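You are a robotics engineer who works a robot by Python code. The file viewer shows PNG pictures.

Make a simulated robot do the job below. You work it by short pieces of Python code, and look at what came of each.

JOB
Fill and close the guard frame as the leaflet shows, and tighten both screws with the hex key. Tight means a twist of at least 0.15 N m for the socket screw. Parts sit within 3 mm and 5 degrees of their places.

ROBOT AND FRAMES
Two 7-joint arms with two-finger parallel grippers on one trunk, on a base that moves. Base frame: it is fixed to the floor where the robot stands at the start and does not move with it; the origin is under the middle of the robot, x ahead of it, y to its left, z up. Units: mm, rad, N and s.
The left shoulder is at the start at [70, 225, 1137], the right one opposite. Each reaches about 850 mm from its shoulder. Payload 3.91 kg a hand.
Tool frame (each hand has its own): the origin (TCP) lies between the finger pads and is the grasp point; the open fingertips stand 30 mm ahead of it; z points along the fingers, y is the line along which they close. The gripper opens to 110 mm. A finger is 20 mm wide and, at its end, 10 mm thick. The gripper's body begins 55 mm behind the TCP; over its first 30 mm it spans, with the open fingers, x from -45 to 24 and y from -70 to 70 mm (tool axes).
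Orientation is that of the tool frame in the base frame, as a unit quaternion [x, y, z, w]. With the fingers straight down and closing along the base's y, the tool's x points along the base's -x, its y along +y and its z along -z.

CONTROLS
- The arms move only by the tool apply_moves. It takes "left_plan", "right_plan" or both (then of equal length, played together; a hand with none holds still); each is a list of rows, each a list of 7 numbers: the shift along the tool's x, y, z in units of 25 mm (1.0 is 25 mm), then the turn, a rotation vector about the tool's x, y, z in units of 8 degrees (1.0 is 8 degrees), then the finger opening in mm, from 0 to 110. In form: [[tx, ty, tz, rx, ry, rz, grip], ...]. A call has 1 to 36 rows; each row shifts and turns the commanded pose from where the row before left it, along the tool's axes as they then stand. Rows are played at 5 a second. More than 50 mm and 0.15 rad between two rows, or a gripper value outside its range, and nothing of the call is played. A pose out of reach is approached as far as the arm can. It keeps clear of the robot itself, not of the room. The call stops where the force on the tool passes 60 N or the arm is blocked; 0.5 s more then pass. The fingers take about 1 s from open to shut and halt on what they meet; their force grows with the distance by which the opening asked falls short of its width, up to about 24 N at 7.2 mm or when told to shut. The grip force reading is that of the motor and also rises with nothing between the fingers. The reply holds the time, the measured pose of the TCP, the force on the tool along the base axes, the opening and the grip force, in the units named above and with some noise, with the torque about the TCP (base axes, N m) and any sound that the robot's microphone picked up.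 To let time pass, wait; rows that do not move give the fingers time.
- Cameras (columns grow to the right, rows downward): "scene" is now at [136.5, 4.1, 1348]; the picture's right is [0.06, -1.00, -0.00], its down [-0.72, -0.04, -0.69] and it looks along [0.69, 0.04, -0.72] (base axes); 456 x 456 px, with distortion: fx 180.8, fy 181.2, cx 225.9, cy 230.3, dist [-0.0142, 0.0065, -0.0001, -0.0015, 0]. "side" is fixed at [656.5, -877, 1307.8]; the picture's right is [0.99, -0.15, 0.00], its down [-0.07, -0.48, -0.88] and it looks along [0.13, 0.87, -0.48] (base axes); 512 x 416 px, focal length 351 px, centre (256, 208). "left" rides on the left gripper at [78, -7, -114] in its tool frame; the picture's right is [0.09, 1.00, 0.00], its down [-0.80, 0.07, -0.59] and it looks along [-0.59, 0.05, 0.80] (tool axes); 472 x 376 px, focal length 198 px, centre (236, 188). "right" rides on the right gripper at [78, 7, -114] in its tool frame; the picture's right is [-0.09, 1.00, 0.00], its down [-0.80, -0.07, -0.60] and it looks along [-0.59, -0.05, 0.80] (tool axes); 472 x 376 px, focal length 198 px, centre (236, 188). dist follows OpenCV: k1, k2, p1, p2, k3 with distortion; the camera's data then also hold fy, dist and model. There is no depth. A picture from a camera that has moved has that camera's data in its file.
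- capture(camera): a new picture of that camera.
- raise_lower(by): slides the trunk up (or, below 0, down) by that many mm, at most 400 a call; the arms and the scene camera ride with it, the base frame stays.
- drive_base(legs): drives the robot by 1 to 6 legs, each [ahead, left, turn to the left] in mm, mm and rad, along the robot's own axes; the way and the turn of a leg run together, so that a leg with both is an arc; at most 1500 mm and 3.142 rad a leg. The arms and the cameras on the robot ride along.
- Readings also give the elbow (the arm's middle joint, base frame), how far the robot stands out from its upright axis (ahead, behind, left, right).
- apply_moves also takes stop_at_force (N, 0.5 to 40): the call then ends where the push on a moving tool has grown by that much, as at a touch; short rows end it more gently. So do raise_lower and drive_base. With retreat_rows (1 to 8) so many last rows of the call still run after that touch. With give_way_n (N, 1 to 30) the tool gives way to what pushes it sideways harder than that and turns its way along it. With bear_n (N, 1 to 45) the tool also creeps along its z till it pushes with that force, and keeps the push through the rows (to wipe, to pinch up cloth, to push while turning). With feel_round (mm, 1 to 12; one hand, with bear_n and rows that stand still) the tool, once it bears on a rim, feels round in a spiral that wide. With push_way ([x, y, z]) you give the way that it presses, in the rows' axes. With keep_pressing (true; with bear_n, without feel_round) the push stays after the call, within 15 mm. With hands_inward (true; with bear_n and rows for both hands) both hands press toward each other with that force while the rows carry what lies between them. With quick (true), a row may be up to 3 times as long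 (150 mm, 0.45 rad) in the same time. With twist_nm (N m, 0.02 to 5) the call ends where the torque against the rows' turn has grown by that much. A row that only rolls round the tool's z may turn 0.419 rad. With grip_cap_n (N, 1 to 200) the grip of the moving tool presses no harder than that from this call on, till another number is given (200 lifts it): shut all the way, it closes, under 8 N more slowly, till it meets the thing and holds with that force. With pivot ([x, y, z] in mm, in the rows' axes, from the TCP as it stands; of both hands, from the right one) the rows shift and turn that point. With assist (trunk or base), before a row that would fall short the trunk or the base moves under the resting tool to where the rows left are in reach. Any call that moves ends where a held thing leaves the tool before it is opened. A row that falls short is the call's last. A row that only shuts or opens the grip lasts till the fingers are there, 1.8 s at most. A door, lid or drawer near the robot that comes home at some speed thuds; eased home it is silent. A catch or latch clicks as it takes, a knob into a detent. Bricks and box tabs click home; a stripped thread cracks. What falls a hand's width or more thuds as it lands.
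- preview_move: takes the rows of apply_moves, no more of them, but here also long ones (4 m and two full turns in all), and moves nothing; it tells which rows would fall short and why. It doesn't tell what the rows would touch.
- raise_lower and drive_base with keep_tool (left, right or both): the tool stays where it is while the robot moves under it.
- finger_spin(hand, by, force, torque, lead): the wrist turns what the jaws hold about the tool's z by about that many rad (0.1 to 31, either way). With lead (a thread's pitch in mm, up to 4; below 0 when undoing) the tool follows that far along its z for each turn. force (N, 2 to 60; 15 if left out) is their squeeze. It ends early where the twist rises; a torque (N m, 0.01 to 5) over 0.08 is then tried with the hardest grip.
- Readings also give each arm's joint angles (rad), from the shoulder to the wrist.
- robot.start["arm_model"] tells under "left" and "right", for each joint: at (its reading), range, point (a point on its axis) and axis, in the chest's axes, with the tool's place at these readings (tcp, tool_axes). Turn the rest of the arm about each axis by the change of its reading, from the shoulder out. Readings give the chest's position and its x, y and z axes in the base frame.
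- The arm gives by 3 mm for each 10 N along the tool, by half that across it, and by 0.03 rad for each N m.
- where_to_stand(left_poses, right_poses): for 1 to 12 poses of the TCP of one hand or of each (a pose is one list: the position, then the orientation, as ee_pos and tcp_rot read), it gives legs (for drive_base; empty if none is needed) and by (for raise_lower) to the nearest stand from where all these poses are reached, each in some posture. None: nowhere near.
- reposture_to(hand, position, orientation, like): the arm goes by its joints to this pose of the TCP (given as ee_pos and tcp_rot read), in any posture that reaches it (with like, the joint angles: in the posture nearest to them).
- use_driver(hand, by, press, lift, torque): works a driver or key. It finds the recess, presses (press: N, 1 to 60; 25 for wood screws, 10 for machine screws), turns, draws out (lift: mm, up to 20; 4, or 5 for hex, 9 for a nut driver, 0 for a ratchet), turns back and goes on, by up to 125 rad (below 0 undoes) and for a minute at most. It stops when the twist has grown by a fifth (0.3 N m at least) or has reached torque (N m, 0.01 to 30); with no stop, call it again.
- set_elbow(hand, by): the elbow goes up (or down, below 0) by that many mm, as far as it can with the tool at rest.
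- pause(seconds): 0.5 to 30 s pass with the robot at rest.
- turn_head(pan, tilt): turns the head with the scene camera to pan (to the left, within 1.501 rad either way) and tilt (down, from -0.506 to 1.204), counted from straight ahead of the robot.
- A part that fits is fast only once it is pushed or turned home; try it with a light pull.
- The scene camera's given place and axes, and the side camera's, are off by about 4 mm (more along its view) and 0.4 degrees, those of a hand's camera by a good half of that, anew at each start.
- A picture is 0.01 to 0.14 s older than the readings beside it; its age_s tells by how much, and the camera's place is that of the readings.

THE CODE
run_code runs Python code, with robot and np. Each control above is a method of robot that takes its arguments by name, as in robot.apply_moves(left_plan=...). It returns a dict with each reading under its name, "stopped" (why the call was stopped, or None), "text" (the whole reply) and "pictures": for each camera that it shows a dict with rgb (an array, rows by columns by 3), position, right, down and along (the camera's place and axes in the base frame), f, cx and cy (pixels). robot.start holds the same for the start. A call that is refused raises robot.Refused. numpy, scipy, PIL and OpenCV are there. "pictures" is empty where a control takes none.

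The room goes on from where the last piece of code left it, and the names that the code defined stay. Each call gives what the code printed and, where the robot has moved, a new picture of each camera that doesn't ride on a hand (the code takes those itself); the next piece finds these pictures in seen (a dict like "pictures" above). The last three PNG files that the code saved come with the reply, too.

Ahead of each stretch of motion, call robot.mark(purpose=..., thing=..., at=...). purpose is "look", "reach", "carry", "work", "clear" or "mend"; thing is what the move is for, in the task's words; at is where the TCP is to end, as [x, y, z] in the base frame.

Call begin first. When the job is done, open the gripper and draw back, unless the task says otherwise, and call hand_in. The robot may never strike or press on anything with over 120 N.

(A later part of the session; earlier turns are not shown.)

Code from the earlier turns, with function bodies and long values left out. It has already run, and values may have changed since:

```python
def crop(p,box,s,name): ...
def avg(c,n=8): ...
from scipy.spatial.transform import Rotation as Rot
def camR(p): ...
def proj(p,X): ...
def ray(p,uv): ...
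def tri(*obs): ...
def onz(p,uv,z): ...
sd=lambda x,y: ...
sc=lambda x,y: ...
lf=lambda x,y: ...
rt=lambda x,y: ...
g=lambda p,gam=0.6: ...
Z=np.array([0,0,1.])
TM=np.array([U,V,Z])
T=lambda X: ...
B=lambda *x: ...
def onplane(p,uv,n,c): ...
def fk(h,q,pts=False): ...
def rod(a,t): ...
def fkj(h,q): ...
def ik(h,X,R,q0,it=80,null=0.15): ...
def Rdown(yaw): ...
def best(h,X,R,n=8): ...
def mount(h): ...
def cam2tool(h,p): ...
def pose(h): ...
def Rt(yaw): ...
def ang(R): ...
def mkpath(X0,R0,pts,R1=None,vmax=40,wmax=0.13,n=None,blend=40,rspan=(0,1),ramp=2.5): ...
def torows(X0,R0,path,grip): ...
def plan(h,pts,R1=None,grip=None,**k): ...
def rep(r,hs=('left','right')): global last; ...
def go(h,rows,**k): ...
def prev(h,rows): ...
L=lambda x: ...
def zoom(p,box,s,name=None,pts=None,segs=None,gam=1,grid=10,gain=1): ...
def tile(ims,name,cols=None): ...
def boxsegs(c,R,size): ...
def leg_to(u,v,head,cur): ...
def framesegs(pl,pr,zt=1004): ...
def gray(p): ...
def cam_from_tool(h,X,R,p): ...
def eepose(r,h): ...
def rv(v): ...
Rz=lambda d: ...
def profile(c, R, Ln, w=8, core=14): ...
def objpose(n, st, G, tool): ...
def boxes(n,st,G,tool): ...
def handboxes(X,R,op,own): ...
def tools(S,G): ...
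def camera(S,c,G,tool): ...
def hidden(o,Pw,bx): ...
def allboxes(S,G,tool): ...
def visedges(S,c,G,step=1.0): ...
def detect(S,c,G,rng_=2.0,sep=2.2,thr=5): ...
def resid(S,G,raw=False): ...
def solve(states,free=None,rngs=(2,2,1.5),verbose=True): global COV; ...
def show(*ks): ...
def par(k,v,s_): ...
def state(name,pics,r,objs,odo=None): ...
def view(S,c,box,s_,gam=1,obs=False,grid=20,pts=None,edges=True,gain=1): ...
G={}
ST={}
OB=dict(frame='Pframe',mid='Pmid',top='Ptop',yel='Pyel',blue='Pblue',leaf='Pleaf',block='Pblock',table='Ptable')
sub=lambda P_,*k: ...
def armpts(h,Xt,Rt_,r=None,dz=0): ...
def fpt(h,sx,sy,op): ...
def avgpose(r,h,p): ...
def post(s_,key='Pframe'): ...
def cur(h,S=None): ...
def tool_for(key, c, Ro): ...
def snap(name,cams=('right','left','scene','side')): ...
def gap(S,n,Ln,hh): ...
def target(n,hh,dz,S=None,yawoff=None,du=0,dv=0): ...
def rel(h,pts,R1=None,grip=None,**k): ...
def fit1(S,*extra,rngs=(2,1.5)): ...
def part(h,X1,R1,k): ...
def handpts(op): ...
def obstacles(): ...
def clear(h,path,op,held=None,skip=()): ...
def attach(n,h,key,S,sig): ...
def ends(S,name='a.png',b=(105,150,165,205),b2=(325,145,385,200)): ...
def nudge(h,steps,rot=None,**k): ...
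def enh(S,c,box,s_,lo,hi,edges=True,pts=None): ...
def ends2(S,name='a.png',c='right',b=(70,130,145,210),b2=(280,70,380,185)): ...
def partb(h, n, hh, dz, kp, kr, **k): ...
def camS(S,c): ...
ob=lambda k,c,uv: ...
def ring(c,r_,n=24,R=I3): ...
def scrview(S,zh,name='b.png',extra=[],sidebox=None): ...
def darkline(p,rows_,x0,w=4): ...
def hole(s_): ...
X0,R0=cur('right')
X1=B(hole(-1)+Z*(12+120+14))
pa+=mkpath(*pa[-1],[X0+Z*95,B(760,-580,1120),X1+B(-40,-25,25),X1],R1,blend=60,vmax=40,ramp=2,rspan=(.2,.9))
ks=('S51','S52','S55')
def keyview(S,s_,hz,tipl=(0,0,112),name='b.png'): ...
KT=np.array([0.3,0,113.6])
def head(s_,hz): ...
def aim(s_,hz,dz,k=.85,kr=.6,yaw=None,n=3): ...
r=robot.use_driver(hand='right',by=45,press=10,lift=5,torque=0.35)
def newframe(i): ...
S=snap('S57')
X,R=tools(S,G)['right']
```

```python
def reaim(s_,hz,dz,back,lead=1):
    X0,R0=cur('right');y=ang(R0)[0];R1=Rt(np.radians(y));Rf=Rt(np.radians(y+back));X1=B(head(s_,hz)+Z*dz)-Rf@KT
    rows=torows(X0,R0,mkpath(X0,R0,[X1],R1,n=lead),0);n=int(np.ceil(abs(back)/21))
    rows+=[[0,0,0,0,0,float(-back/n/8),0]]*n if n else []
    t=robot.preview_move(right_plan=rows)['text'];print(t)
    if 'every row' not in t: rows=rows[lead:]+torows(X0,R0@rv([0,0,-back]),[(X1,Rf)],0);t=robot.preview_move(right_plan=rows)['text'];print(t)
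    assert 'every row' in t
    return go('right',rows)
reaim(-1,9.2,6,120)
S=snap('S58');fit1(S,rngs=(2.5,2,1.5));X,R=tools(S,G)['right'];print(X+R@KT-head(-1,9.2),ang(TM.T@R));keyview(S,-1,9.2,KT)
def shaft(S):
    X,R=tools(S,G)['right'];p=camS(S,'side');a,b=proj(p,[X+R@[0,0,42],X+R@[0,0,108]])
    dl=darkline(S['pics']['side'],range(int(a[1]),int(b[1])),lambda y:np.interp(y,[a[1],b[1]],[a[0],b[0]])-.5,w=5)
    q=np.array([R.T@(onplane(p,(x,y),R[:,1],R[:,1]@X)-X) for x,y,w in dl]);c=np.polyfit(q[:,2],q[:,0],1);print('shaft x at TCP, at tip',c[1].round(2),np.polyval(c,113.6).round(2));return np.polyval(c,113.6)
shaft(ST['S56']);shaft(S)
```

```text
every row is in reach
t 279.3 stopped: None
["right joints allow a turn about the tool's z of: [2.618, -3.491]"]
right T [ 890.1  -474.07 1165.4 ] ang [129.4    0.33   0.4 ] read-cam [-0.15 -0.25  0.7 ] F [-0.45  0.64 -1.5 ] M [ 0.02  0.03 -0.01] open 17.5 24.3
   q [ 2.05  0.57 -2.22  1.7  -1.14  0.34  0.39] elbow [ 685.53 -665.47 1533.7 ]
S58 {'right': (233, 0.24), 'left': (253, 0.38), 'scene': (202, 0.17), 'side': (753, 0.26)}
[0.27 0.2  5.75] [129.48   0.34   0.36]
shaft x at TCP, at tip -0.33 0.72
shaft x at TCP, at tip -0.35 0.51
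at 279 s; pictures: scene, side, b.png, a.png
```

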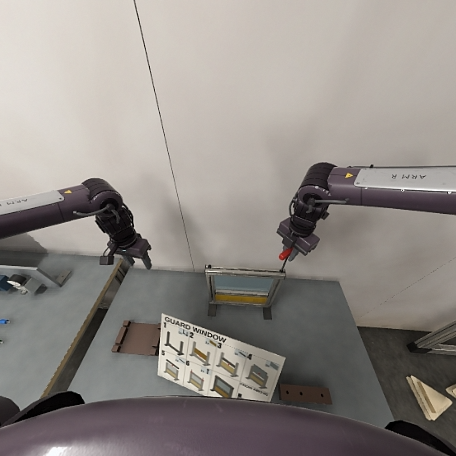

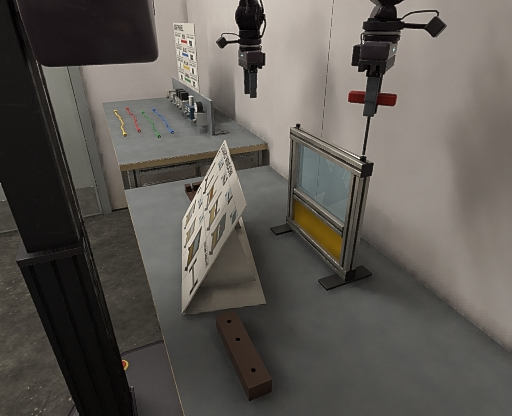

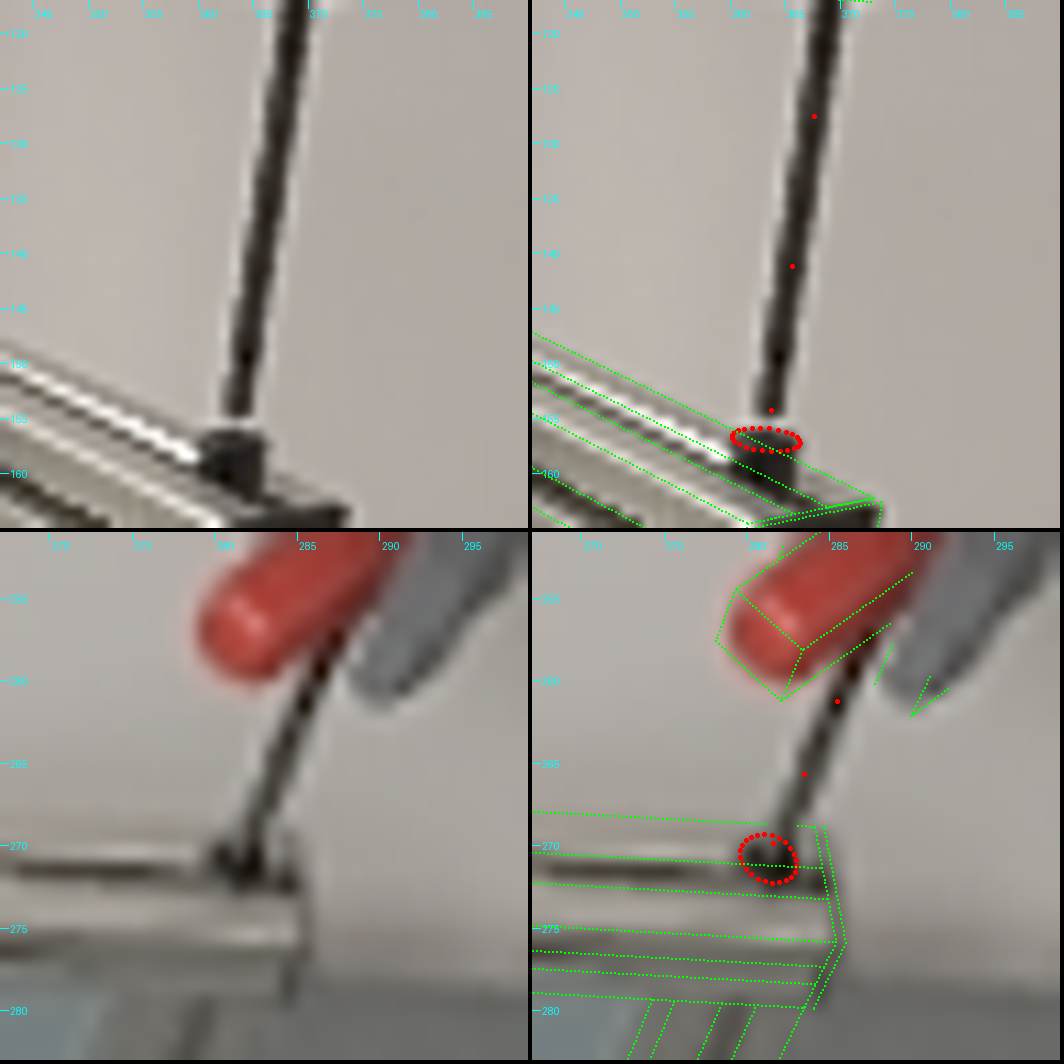

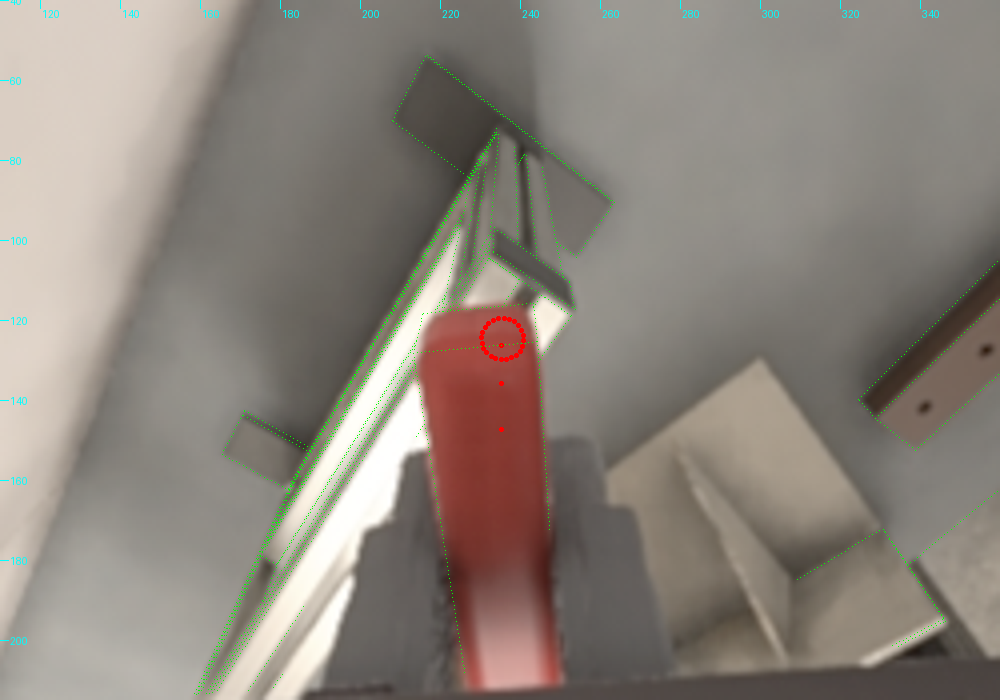

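```python
r=robot.use_driver(hand='right',by=45,press=10,lift=5,torque=0.35);rep(r,('right',))
newframe(5)
S=snap('S59');fit1(S,OB['frame'],OB['top'],rngs=(3,2,1.5));show(OB['frame'],OB['top']);gap(S,'top',270,30);X,R=tools(S,G)['right'];print(X+R@KT-head(-1,0),ang(TM.T@R));keyview(S,-1,8,KT)
```

```text
t 325.4 stopped: the twist has grown
['turned: 6.44', 'stopped: the twist has grown']
right T [ 892.19 -473.36 1155.16] ang [-140.39   -0.06   -0.11] read-cam [-0.18 -1.01 -0.56] F [0.73 0.01 0.2 ] M [0.04 0.04 0.01] open 17.5 24.4
   q [ 1.94  0.6  -2.1   1.66 -1.23  0.27 -1.23] elbow [ 689.95 -670.52 1502.2 ]
S59 {'right': (463, 0.32), 'left': (265, 0.36), 'scene': (202, 0.16), 'side': (750, 0.25)}
Pframe5 [ 890.36 -339.05   90.2 ] +- [0.24 0.37 0.11]
PtopF5 [ 889.73 -338.72 1021.55   -0.24   -0.02   90.47] +- [0.24 0.51 0.21 0.18 0.09 0.1 ]
ends rel. frame top centre: L [ -1.19 135.34  -0.14] R [   0.06 -134.66   -0.26] lean [-0.24 -0.02]
[1.09 0.2  4.86] [-140.4    -0.09    0.06]
at 325 s; pictures: scene, side, b.png, a.png
```

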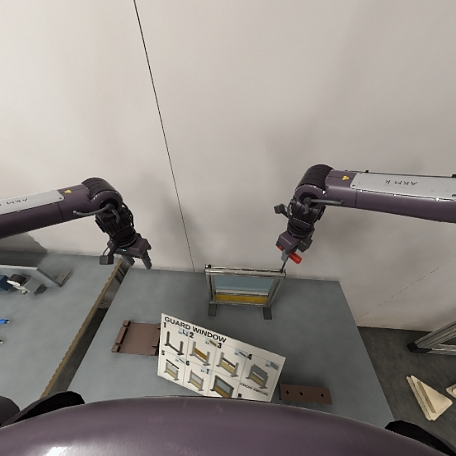

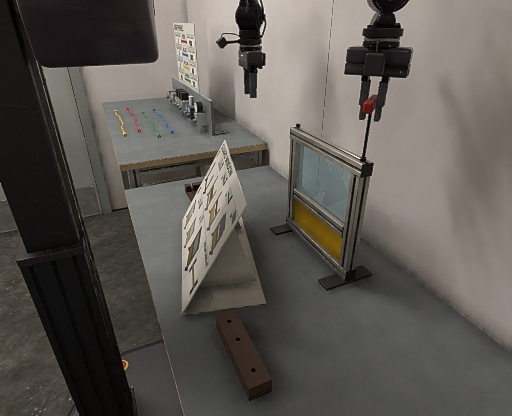

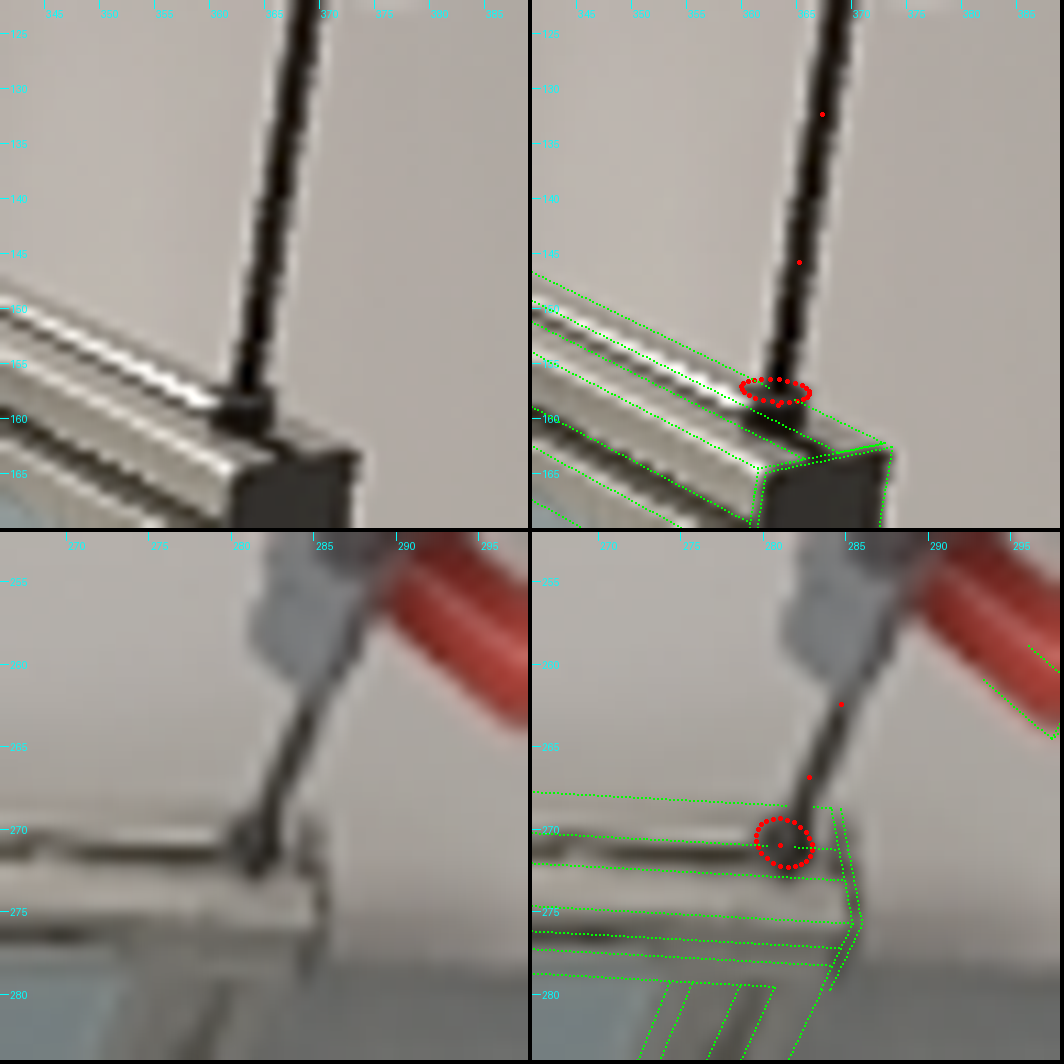

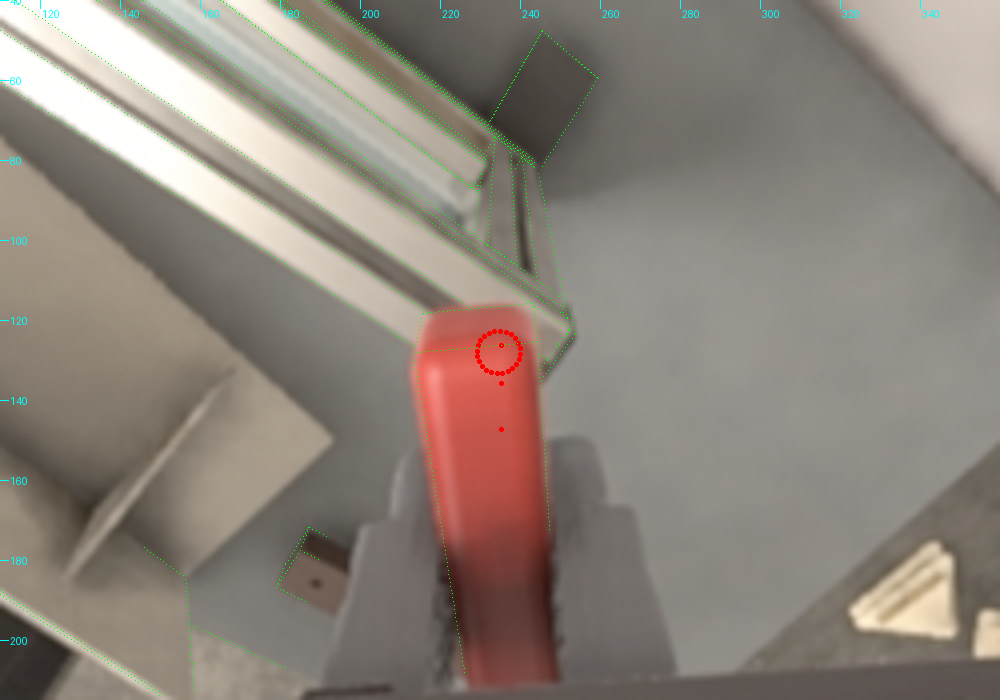

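```python
y0=ang(cur('right')[1])[0]
r=go('right',[[0,0,0.03,0,0,0.2,0]]+[[0,0,0,0,0,0.2,0]]*17,twist_nm=0.3);print(y0)
```

```text
t 327.1 stopped: stopped in row 7 (right hand): the torque grew by the amount asked; the commanded pose is now the measured one
["right joints allow a turn about the tool's z of: [4.189, -2.094]", 'stopped in row 7 (right hand): the torque grew by the amount asked; the commanded pose is now the measured one']
right T [ 892.6  -474.07 1154.68] ang [-148.26    0.05   -0.07] read-cam [-1.07 -0.17 -0.08] F [-1.59  0.64 -0.9 ] M [0.02 0.04 0.07] open 17.5 23.9
   q [ 1.93  0.6  -2.08  1.66 -1.25  0.26 -1.09] elbow [ 693.37 -673.94 1499.3 ]
-140.40192192913258
at 327 s; pictures: scene, side
```

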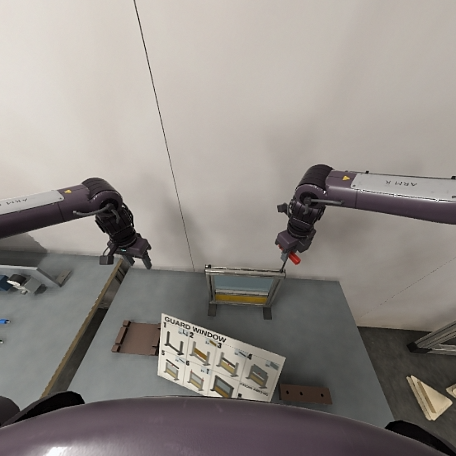

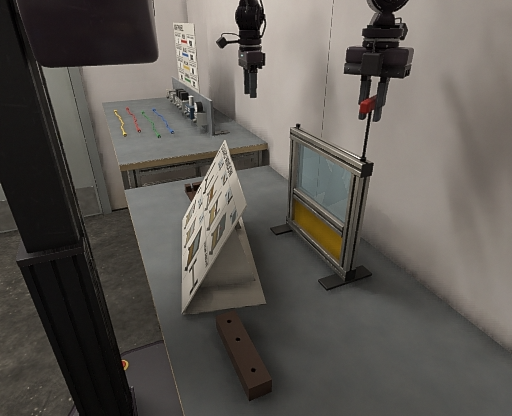

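```python
robot.mark(purpose='carry',thing='hex key',at=L(B(head(1,12.5))+Z*120))
X0,R0=cur('right');Rb=R0@rv([0,0,-4])
r=go('right',torows(X0,R0,[(X0+B(-.4,0,0),Rb)]+[(X0+Z*d,Rb) for d in(3,9,20,33,42)],0))
S=snap('S60');fit1(S);X,R=tools(S,G)['right'];print(X+R@KT-head(-1,0));keyview(S,-1,7.5,KT,'c.png')
assert not r['stopped'] and (X+R@KT-head(-1,0))[2]>40
r=robot.drive_base(legs=[[0,110,0]]);rep(r);print(T(r['chest position']),r['robot x, y, heading'])
par('odo2',[0,0,0],[3,3,.15]);ODO='odo2'
S=snap('S61');fit1(S,'odo2',rngs=(3.5,2.5,1.5));show('odo2');X0,R0=cur('right')
R1=Rt(np.radians(144));X1=B(head(1,12.7)+Z*16)-R1@KT
rows=rel('right',[X1+B(0,-25,18),X1],R1,vmax=32);t=robot.preview_move(right_plan=rows)['text'];print(t);assert 'every row' in t
go('right',rows)
S=snap('S62');fit1(S,rngs=(2.5,2,1.5));X,R=tools(S,G)['right'];print(X+R@KT-head(1,12.7),ang(TM.T@R));shaft(S)
def keyview(S,s_,hz,tipl=(0,0,112),name='b.png'):
    X,R=tools(S,G)['right'];tipl=np.array(tipl,float);pts=ring(head(s_,hz),6.3)+[X+R@(tipl*t) for t in(.5,.75,1)]
    ims=[]
    for c,w,zz in[('side',20,100),('scene',16,95)]:
        x,y=proj(camS(S,c),X+R@[0,0,zz])[0].round().astype(int);x=max(x,w)
        ims+=[view(S,c,(x-w,y-w,x+w,y+w),260/w,gam=.7,edges=False,grid=5),view(S,c,(x-w,y-w,x+w,y+w),260/w,gam=.7,pts=pts,grid=5)]
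    tile(ims,name,2);view(S,'right',(110,40,360,215),4,gam=.7,pts=pts).save('a.png')
keyview(S,1,12.7,KT)
```

```text
t 328.7 stopped: None
["right joints allow a turn about the tool's z of: [4.189, -1.92]"]
right T [ 889.23 -473.41 1196.58] ang [-144.17    0.33   -0.37] read-cam [0.75 0.33 1.62] F [-0.19 -0.68 -0.2 ] M [0. 0. 0.] open 17.3 23.8
   q [ 2.04  0.6  -2.09  1.69 -1.29  0.34 -1.15] elbow [ 683.14 -674.56 1528.4 ]
S60 {'right': (417, 0.27), 'left': (264, 0.36), 'scene': (206, 0.16), 'side': (753, 0.25)}
[-0.77  0.03 47.62]
t 330.5 stopped: None
left T [ 849.14  146.51 1115.39] ang [-7.99 -0.15 -0.  ] read-cam [-0.46 -0.64 -0.39] F [-0.09  0.44  0.1 ] M [-0.05 -0.02 -0.01] open 56.0 0.1
   q [ 1.82  1.03 -2.03  1.74 -1.31  0.08  2.12] elbow [ 606.48  288.49 1453.  ]
right T [ 890.13 -359.62 1197.15] ang [-144.07    0.3    -0.43] read-cam [0.53 0.2  0.35] F [-0.56  0.98 -1.1 ] M [0.01 0.01 0.  ] open 17.3 23.8
   q [ 2.04  0.6  -2.09  1.69 -1.29  0.34 -1.15] elbow [ 681.38 -561.47 1531.6 ]
[ 382.85 -180.67 1419.4 ] [413.9, -78.7, 0.274]
S61 {'right': (513, 0.32), 'left': (133, 0.3), 'scene': (189, 0.17), 'side': (754, 0.27)}
odo2 [-0.42  0.5  -0.02] +- [0.47 0.77 0.07]
every row is in reach
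t 333.3 stopped: None
["right joints allow a turn about the tool's z of: [2.618, -3.665]"]
right T [ 889.24 -206.25 1178.07] ang [143.96  -0.    -0.04] read-cam [-0.36 -0.46 -0.97] F [-1.26 -0.8  -0.7 ] M [0.02 0.03 0.02] open 17.3 24.0
   q [ 1.91  0.19 -1.97  1.47 -1.26  0.36  0.33] elbow [ 733.01 -445.8  1510.9 ]
S62 {'right': (527, 0.28), 'left': (131, 0.25), 'scene': (198, 0.17), 'side': (748, 0.26)}
[ 0.3  -2.39 14.58] [144.02   0.05   0.01]
shaft x at TCP, at tip 2.29 1.62
at 333 s; pictures: scene, side, c.png, b.png, a.png
```

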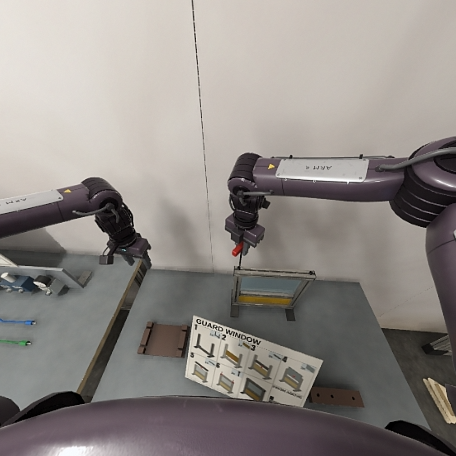

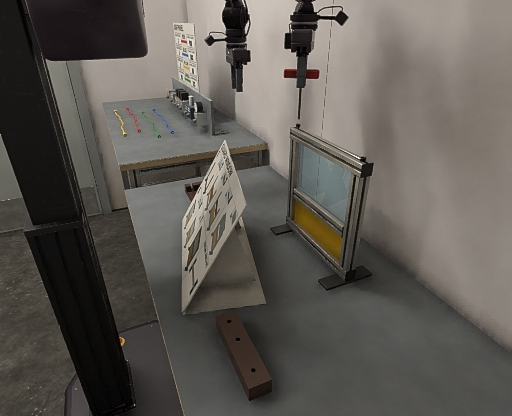

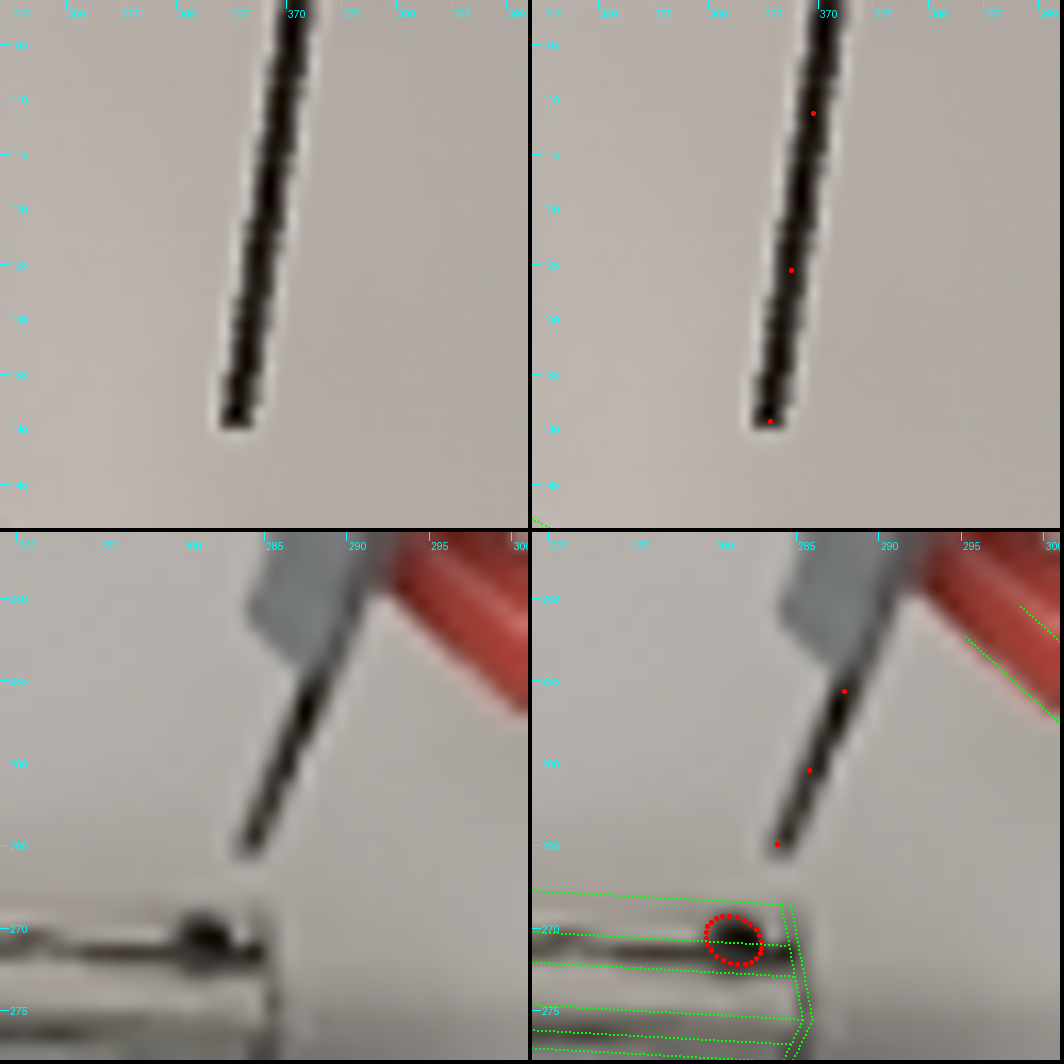

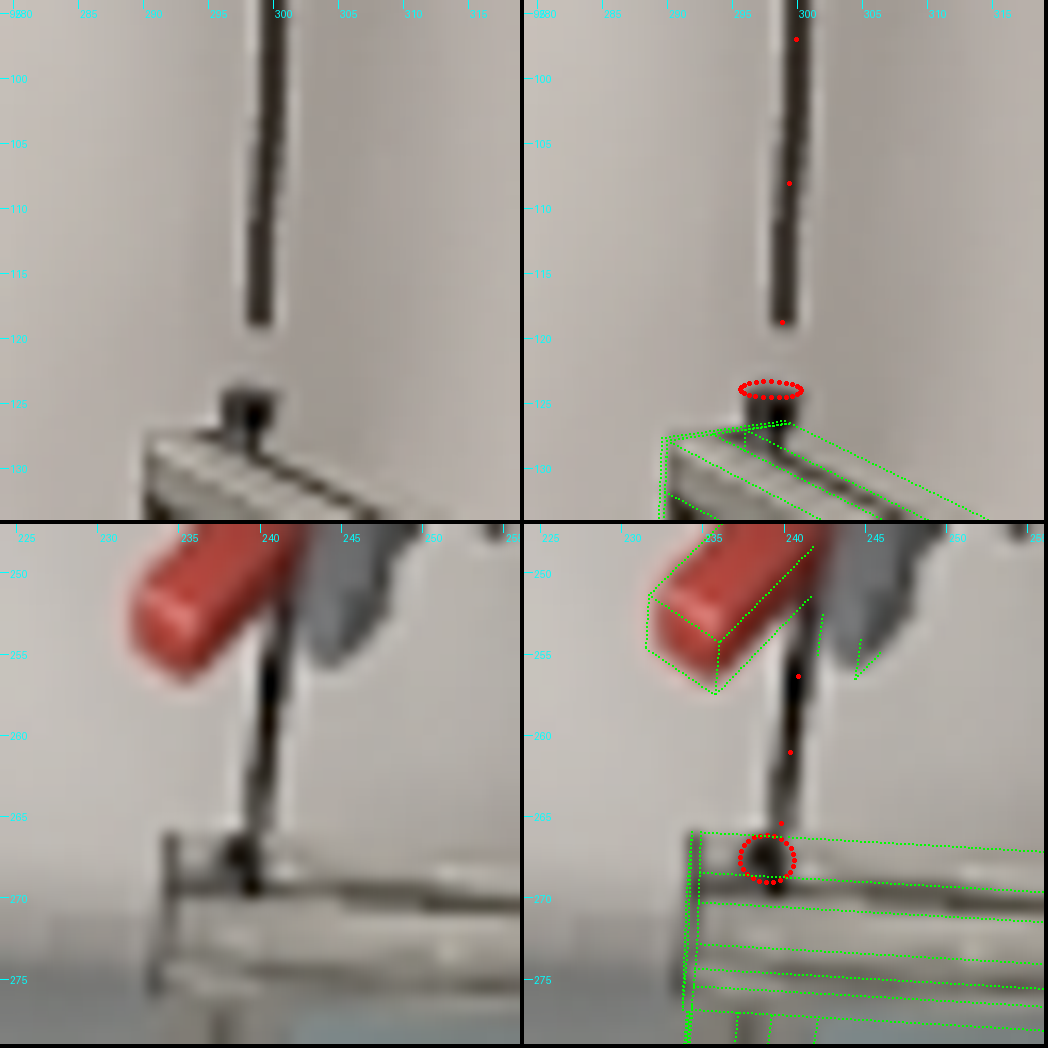

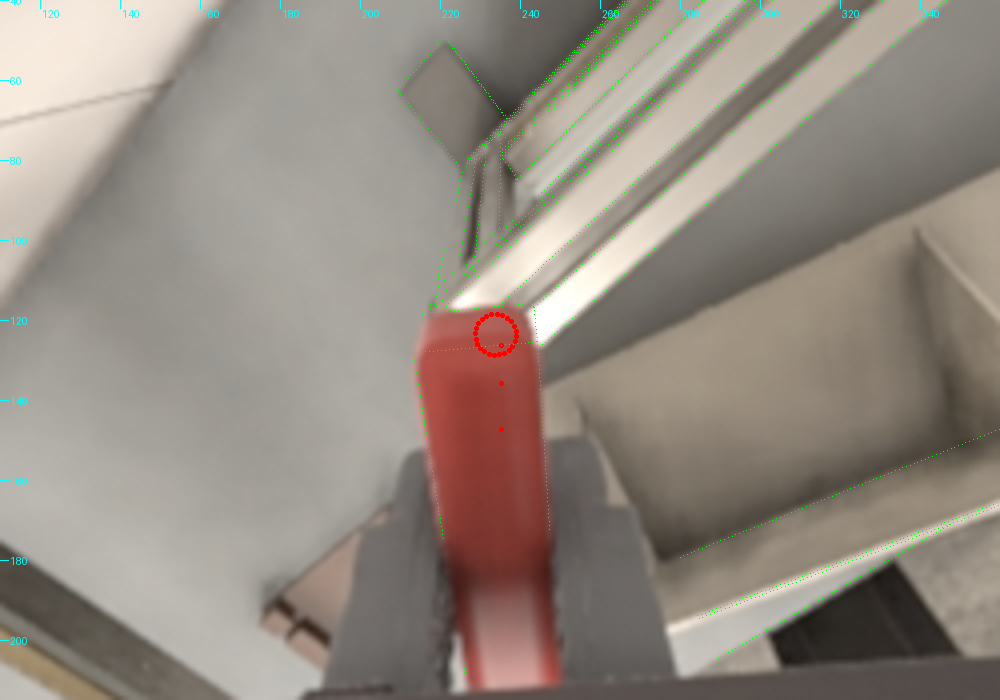

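```python
KT=np.array([0.4,0,113.9])
aim(1,12.5,6,k=.8)
S=snap('S63');fit1(S);X,R=tools(S,G)['right'];d=X+R@KT-head(1,12.5);print(d,ang(TM.T@R));keyview(S,1,12.5,KT,'c.png')
if np.linalg.norm(d[:2])<1.3 and 3.5<d[2]<9:
    robot.mark(purpose='work',thing='left socket screw, with the hex key',at=L(B(head(1,8))+Z*110))
    r=robot.use_driver(hand='right',by=45,press=10,lift=5,torque=0.35);rep(r,('right',))
    newframe(6)
    S=snap('S64');fit1(S,OB['frame'],OB['top'],rngs=(3,2,1.5));show(OB['frame'],OB['top']);gap(S,'top',270,30);X,R=tools(S,G)['right'];print(X+R@KT-head(1,0),ang(TM.T@R));keyview(S,1,10.5,KT)
```

```text
t 334.4 stopped: None
["right joints allow a turn about the tool's z of: [2.793, -3.665]"]
right T [ 888.57 -204.84 1168.91] ang [144.08   0.01  -0.08] read-cam [ 0.83  0.79 -0.11] F [ 0.85  1.22 -1.1 ] M [-0.01  0.    0.08] open 17.3 23.4
   q [ 1.9   0.18 -1.98  1.47 -1.26  0.35  0.34] elbow [ 734.64 -442.1  1509.3 ]
S63 {'right': (501, 0.34), 'left': (126, 0.35), 'scene': (194, 0.17), 'side': (747, 0.26)}
[ 0.06 -0.48  6.23] [144.08   0.08  -0.06]
t 395.4 stopped: None
['turned: 14.207']
right T [ 890.98 -206.09 1162.6 ] ang [24.51 -0.9   0.32] read-cam [-2.17  1.79  0.1 ] F [ 0.07 -0.12 -0.1 ] M [ 0.01  0.03 -0.01] open 17.3 23.6
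   q [ 1.69  0.23 -1.71  1.39 -1.48  0.14  2.31] elbow [ 744.95 -455.2  1450.3 ]
S64 {'right': (431, 0.3), 'left': (128, 0.37), 'scene': (193, 0.18), 'side': (763, 0.26)}
Pframe6 [ 890.11 -338.93   90.42] +- [0.3  0.31 0.12]
PtopF6 [ 889.92 -339.14 1021.61   -0.3    -0.03   90.27] +- [0.32 0.78 0.24 0.19 0.09 0.12]
ends rel. frame top centre: L [  0.23 134.8   -0.08] R [  -0.46 -135.2    -0.2 ] lean [-0.3  -0.02]
[-1.48 -0.88 11.52] [24.4  -0.81  0.2 ]
at 395 s; pictures: scene, side, c.png, b.png, a.png
```

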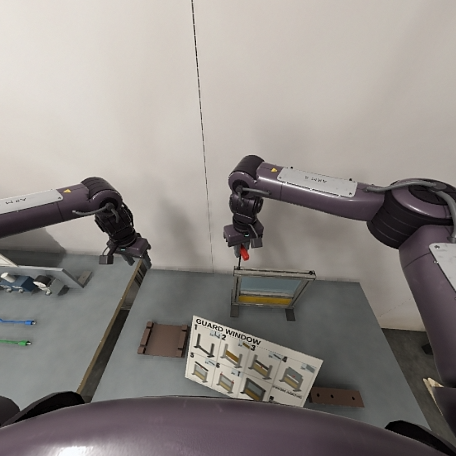

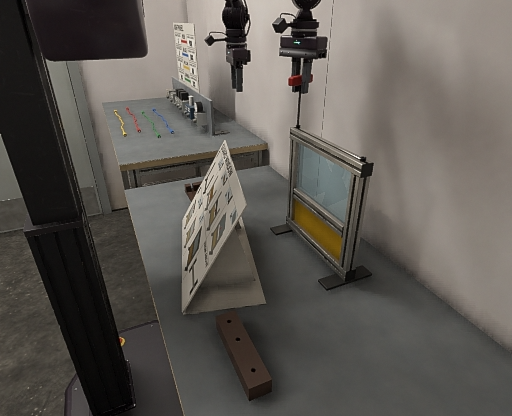

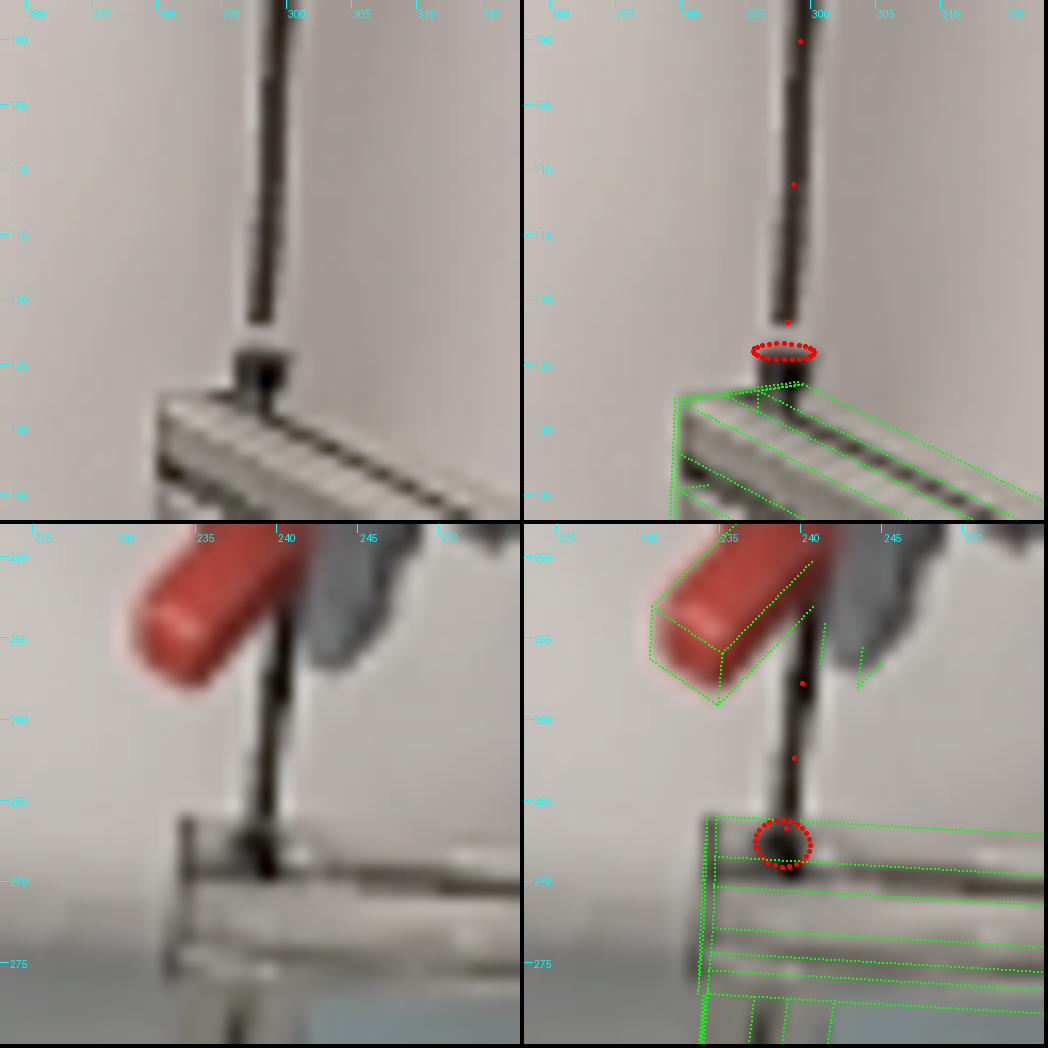

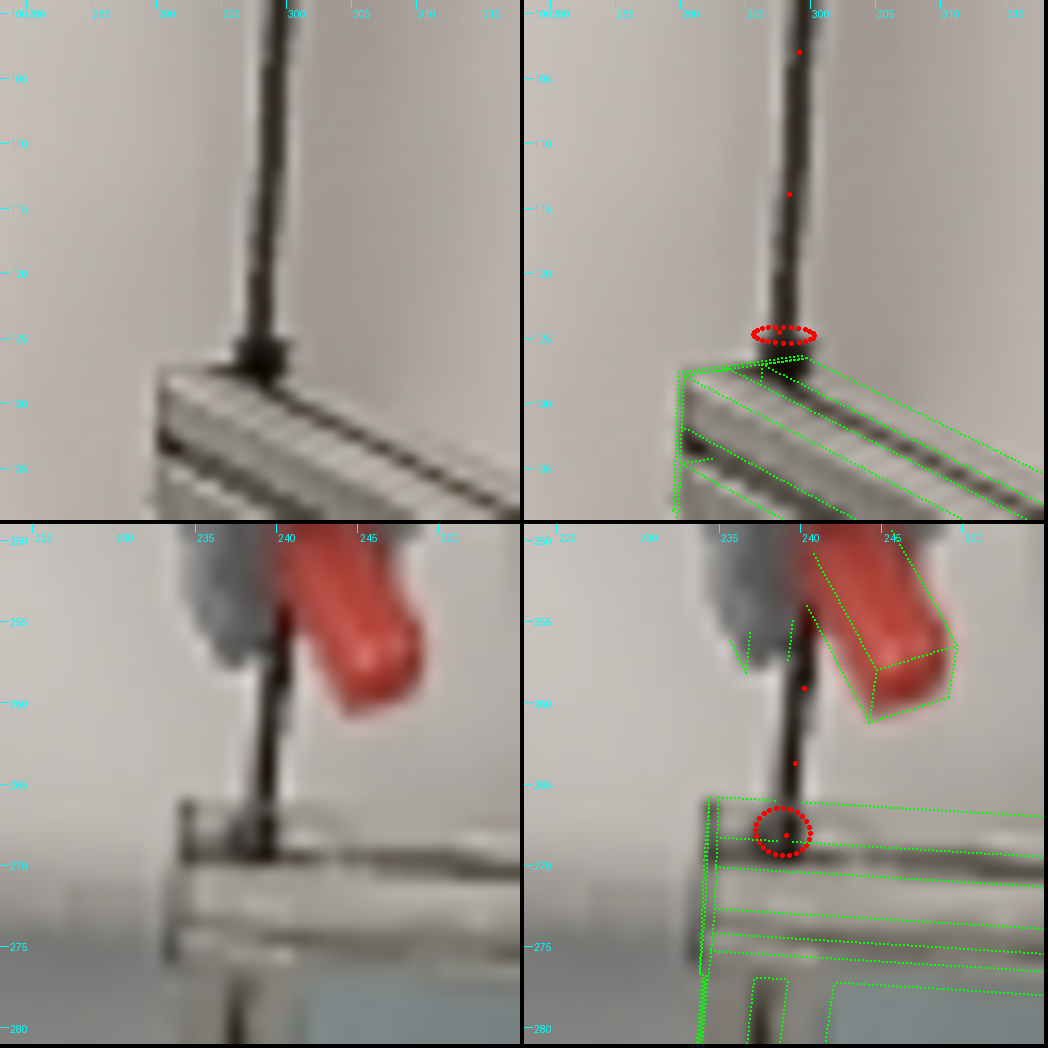

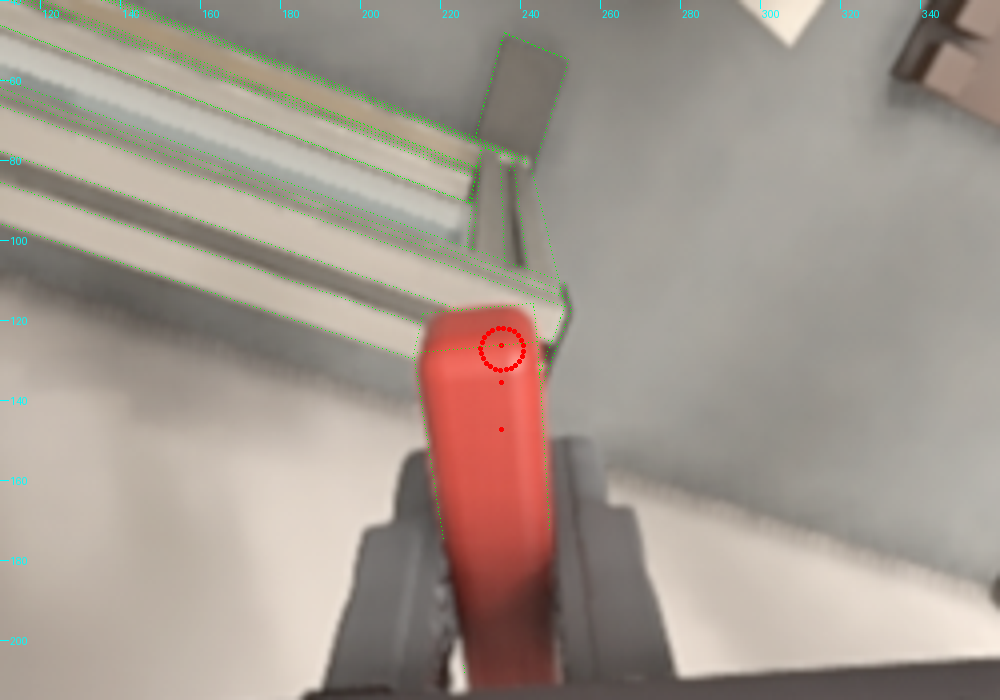

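```python
reaim(1,9.3,6,120)
S=snap('S65');fit1(S,rngs=(2.5,2,1.5));X,R=tools(S,G)['right'];d=X+R@KT-head(1,9.3);print(d,ang(TM.T@R));keyview(S,1,9.3,KT,'c.png')
if np.linalg.norm(d[:2])<1.4 and 3.5<d[2]<9:
    r=robot.use_driver(hand='right',by=45,press=10,lift=5,torque=0.35);rep(r,('right',))
    newframe(7)
    S=snap('S66');fit1(S,OB['frame'],OB['top'],rngs=(3,2,1.5));show(OB['frame'],OB['top']);gap(S,'top',270,30);X,R=tools(S,G)['right'];print(X+R@KT-head(1,0),ang(TM.T@R));keyview(S,1,7.5,KT)
```

```text
every row is in reach
t 397.3 stopped: None
["right joints allow a turn about the tool's z of: [2.793, -3.665]"]
right T [ 889.54 -202.13 1165.74] ang [144.76  -0.04  -0.12] read-cam [-1.44 -0.22  1.06] F [ 0.39 -0.11 -1.7 ] M [-0.01 -0.02 -0.01] open 17.3 24.6
   q [ 1.99  0.13 -2.12  1.5  -1.11  0.45  0.41] elbow [ 726.31 -432.04 1531.2 ]
S65 {'right': (509, 0.38), 'left': (125, 0.28), 'scene': (195, 0.17), 'side': (756, 0.26)}
[-0.59  0.93  6.28] [144.67   0.04  -0.19]
t 453.1 stopped: None
['turned: 6.126']
right T [ 890.17 -203.57 1160.62] ang [19.2  -0.86 -0.48] read-cam [-0.95  0.39 -0.02] F [ 0.32  0.02 -1.  ] M [0.   0.01 0.  ] open 17.3 23.9
   q [ 1.69  0.21 -1.72  1.38 -1.48  0.15  2.41] elbow [ 744.62 -452.62 1453.  ]
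S66 {'right': (429, 0.29), 'left': (126, 0.45), 'scene': (192, 0.17), 'side': (767, 0.26)}
Pframe7 [ 889.7  -338.64   90.63] +- [0.31 0.31 0.13]
PtopF7 [ 889.89 -339.11 1021.66   -0.35   -0.03   90.35] +- [0.31 0.78 0.24 0.19 0.09 0.13]
ends rel. frame top centre: L [  0.95 134.54  -0.01] R [  -0.4  -135.46   -0.15] lean [-0.35 -0.03]
[-1.26 -1.02  9.36] [19.12 -0.92 -0.5 ]
at 453 s; pictures: scene, side, c.png, b.png, a.png
```

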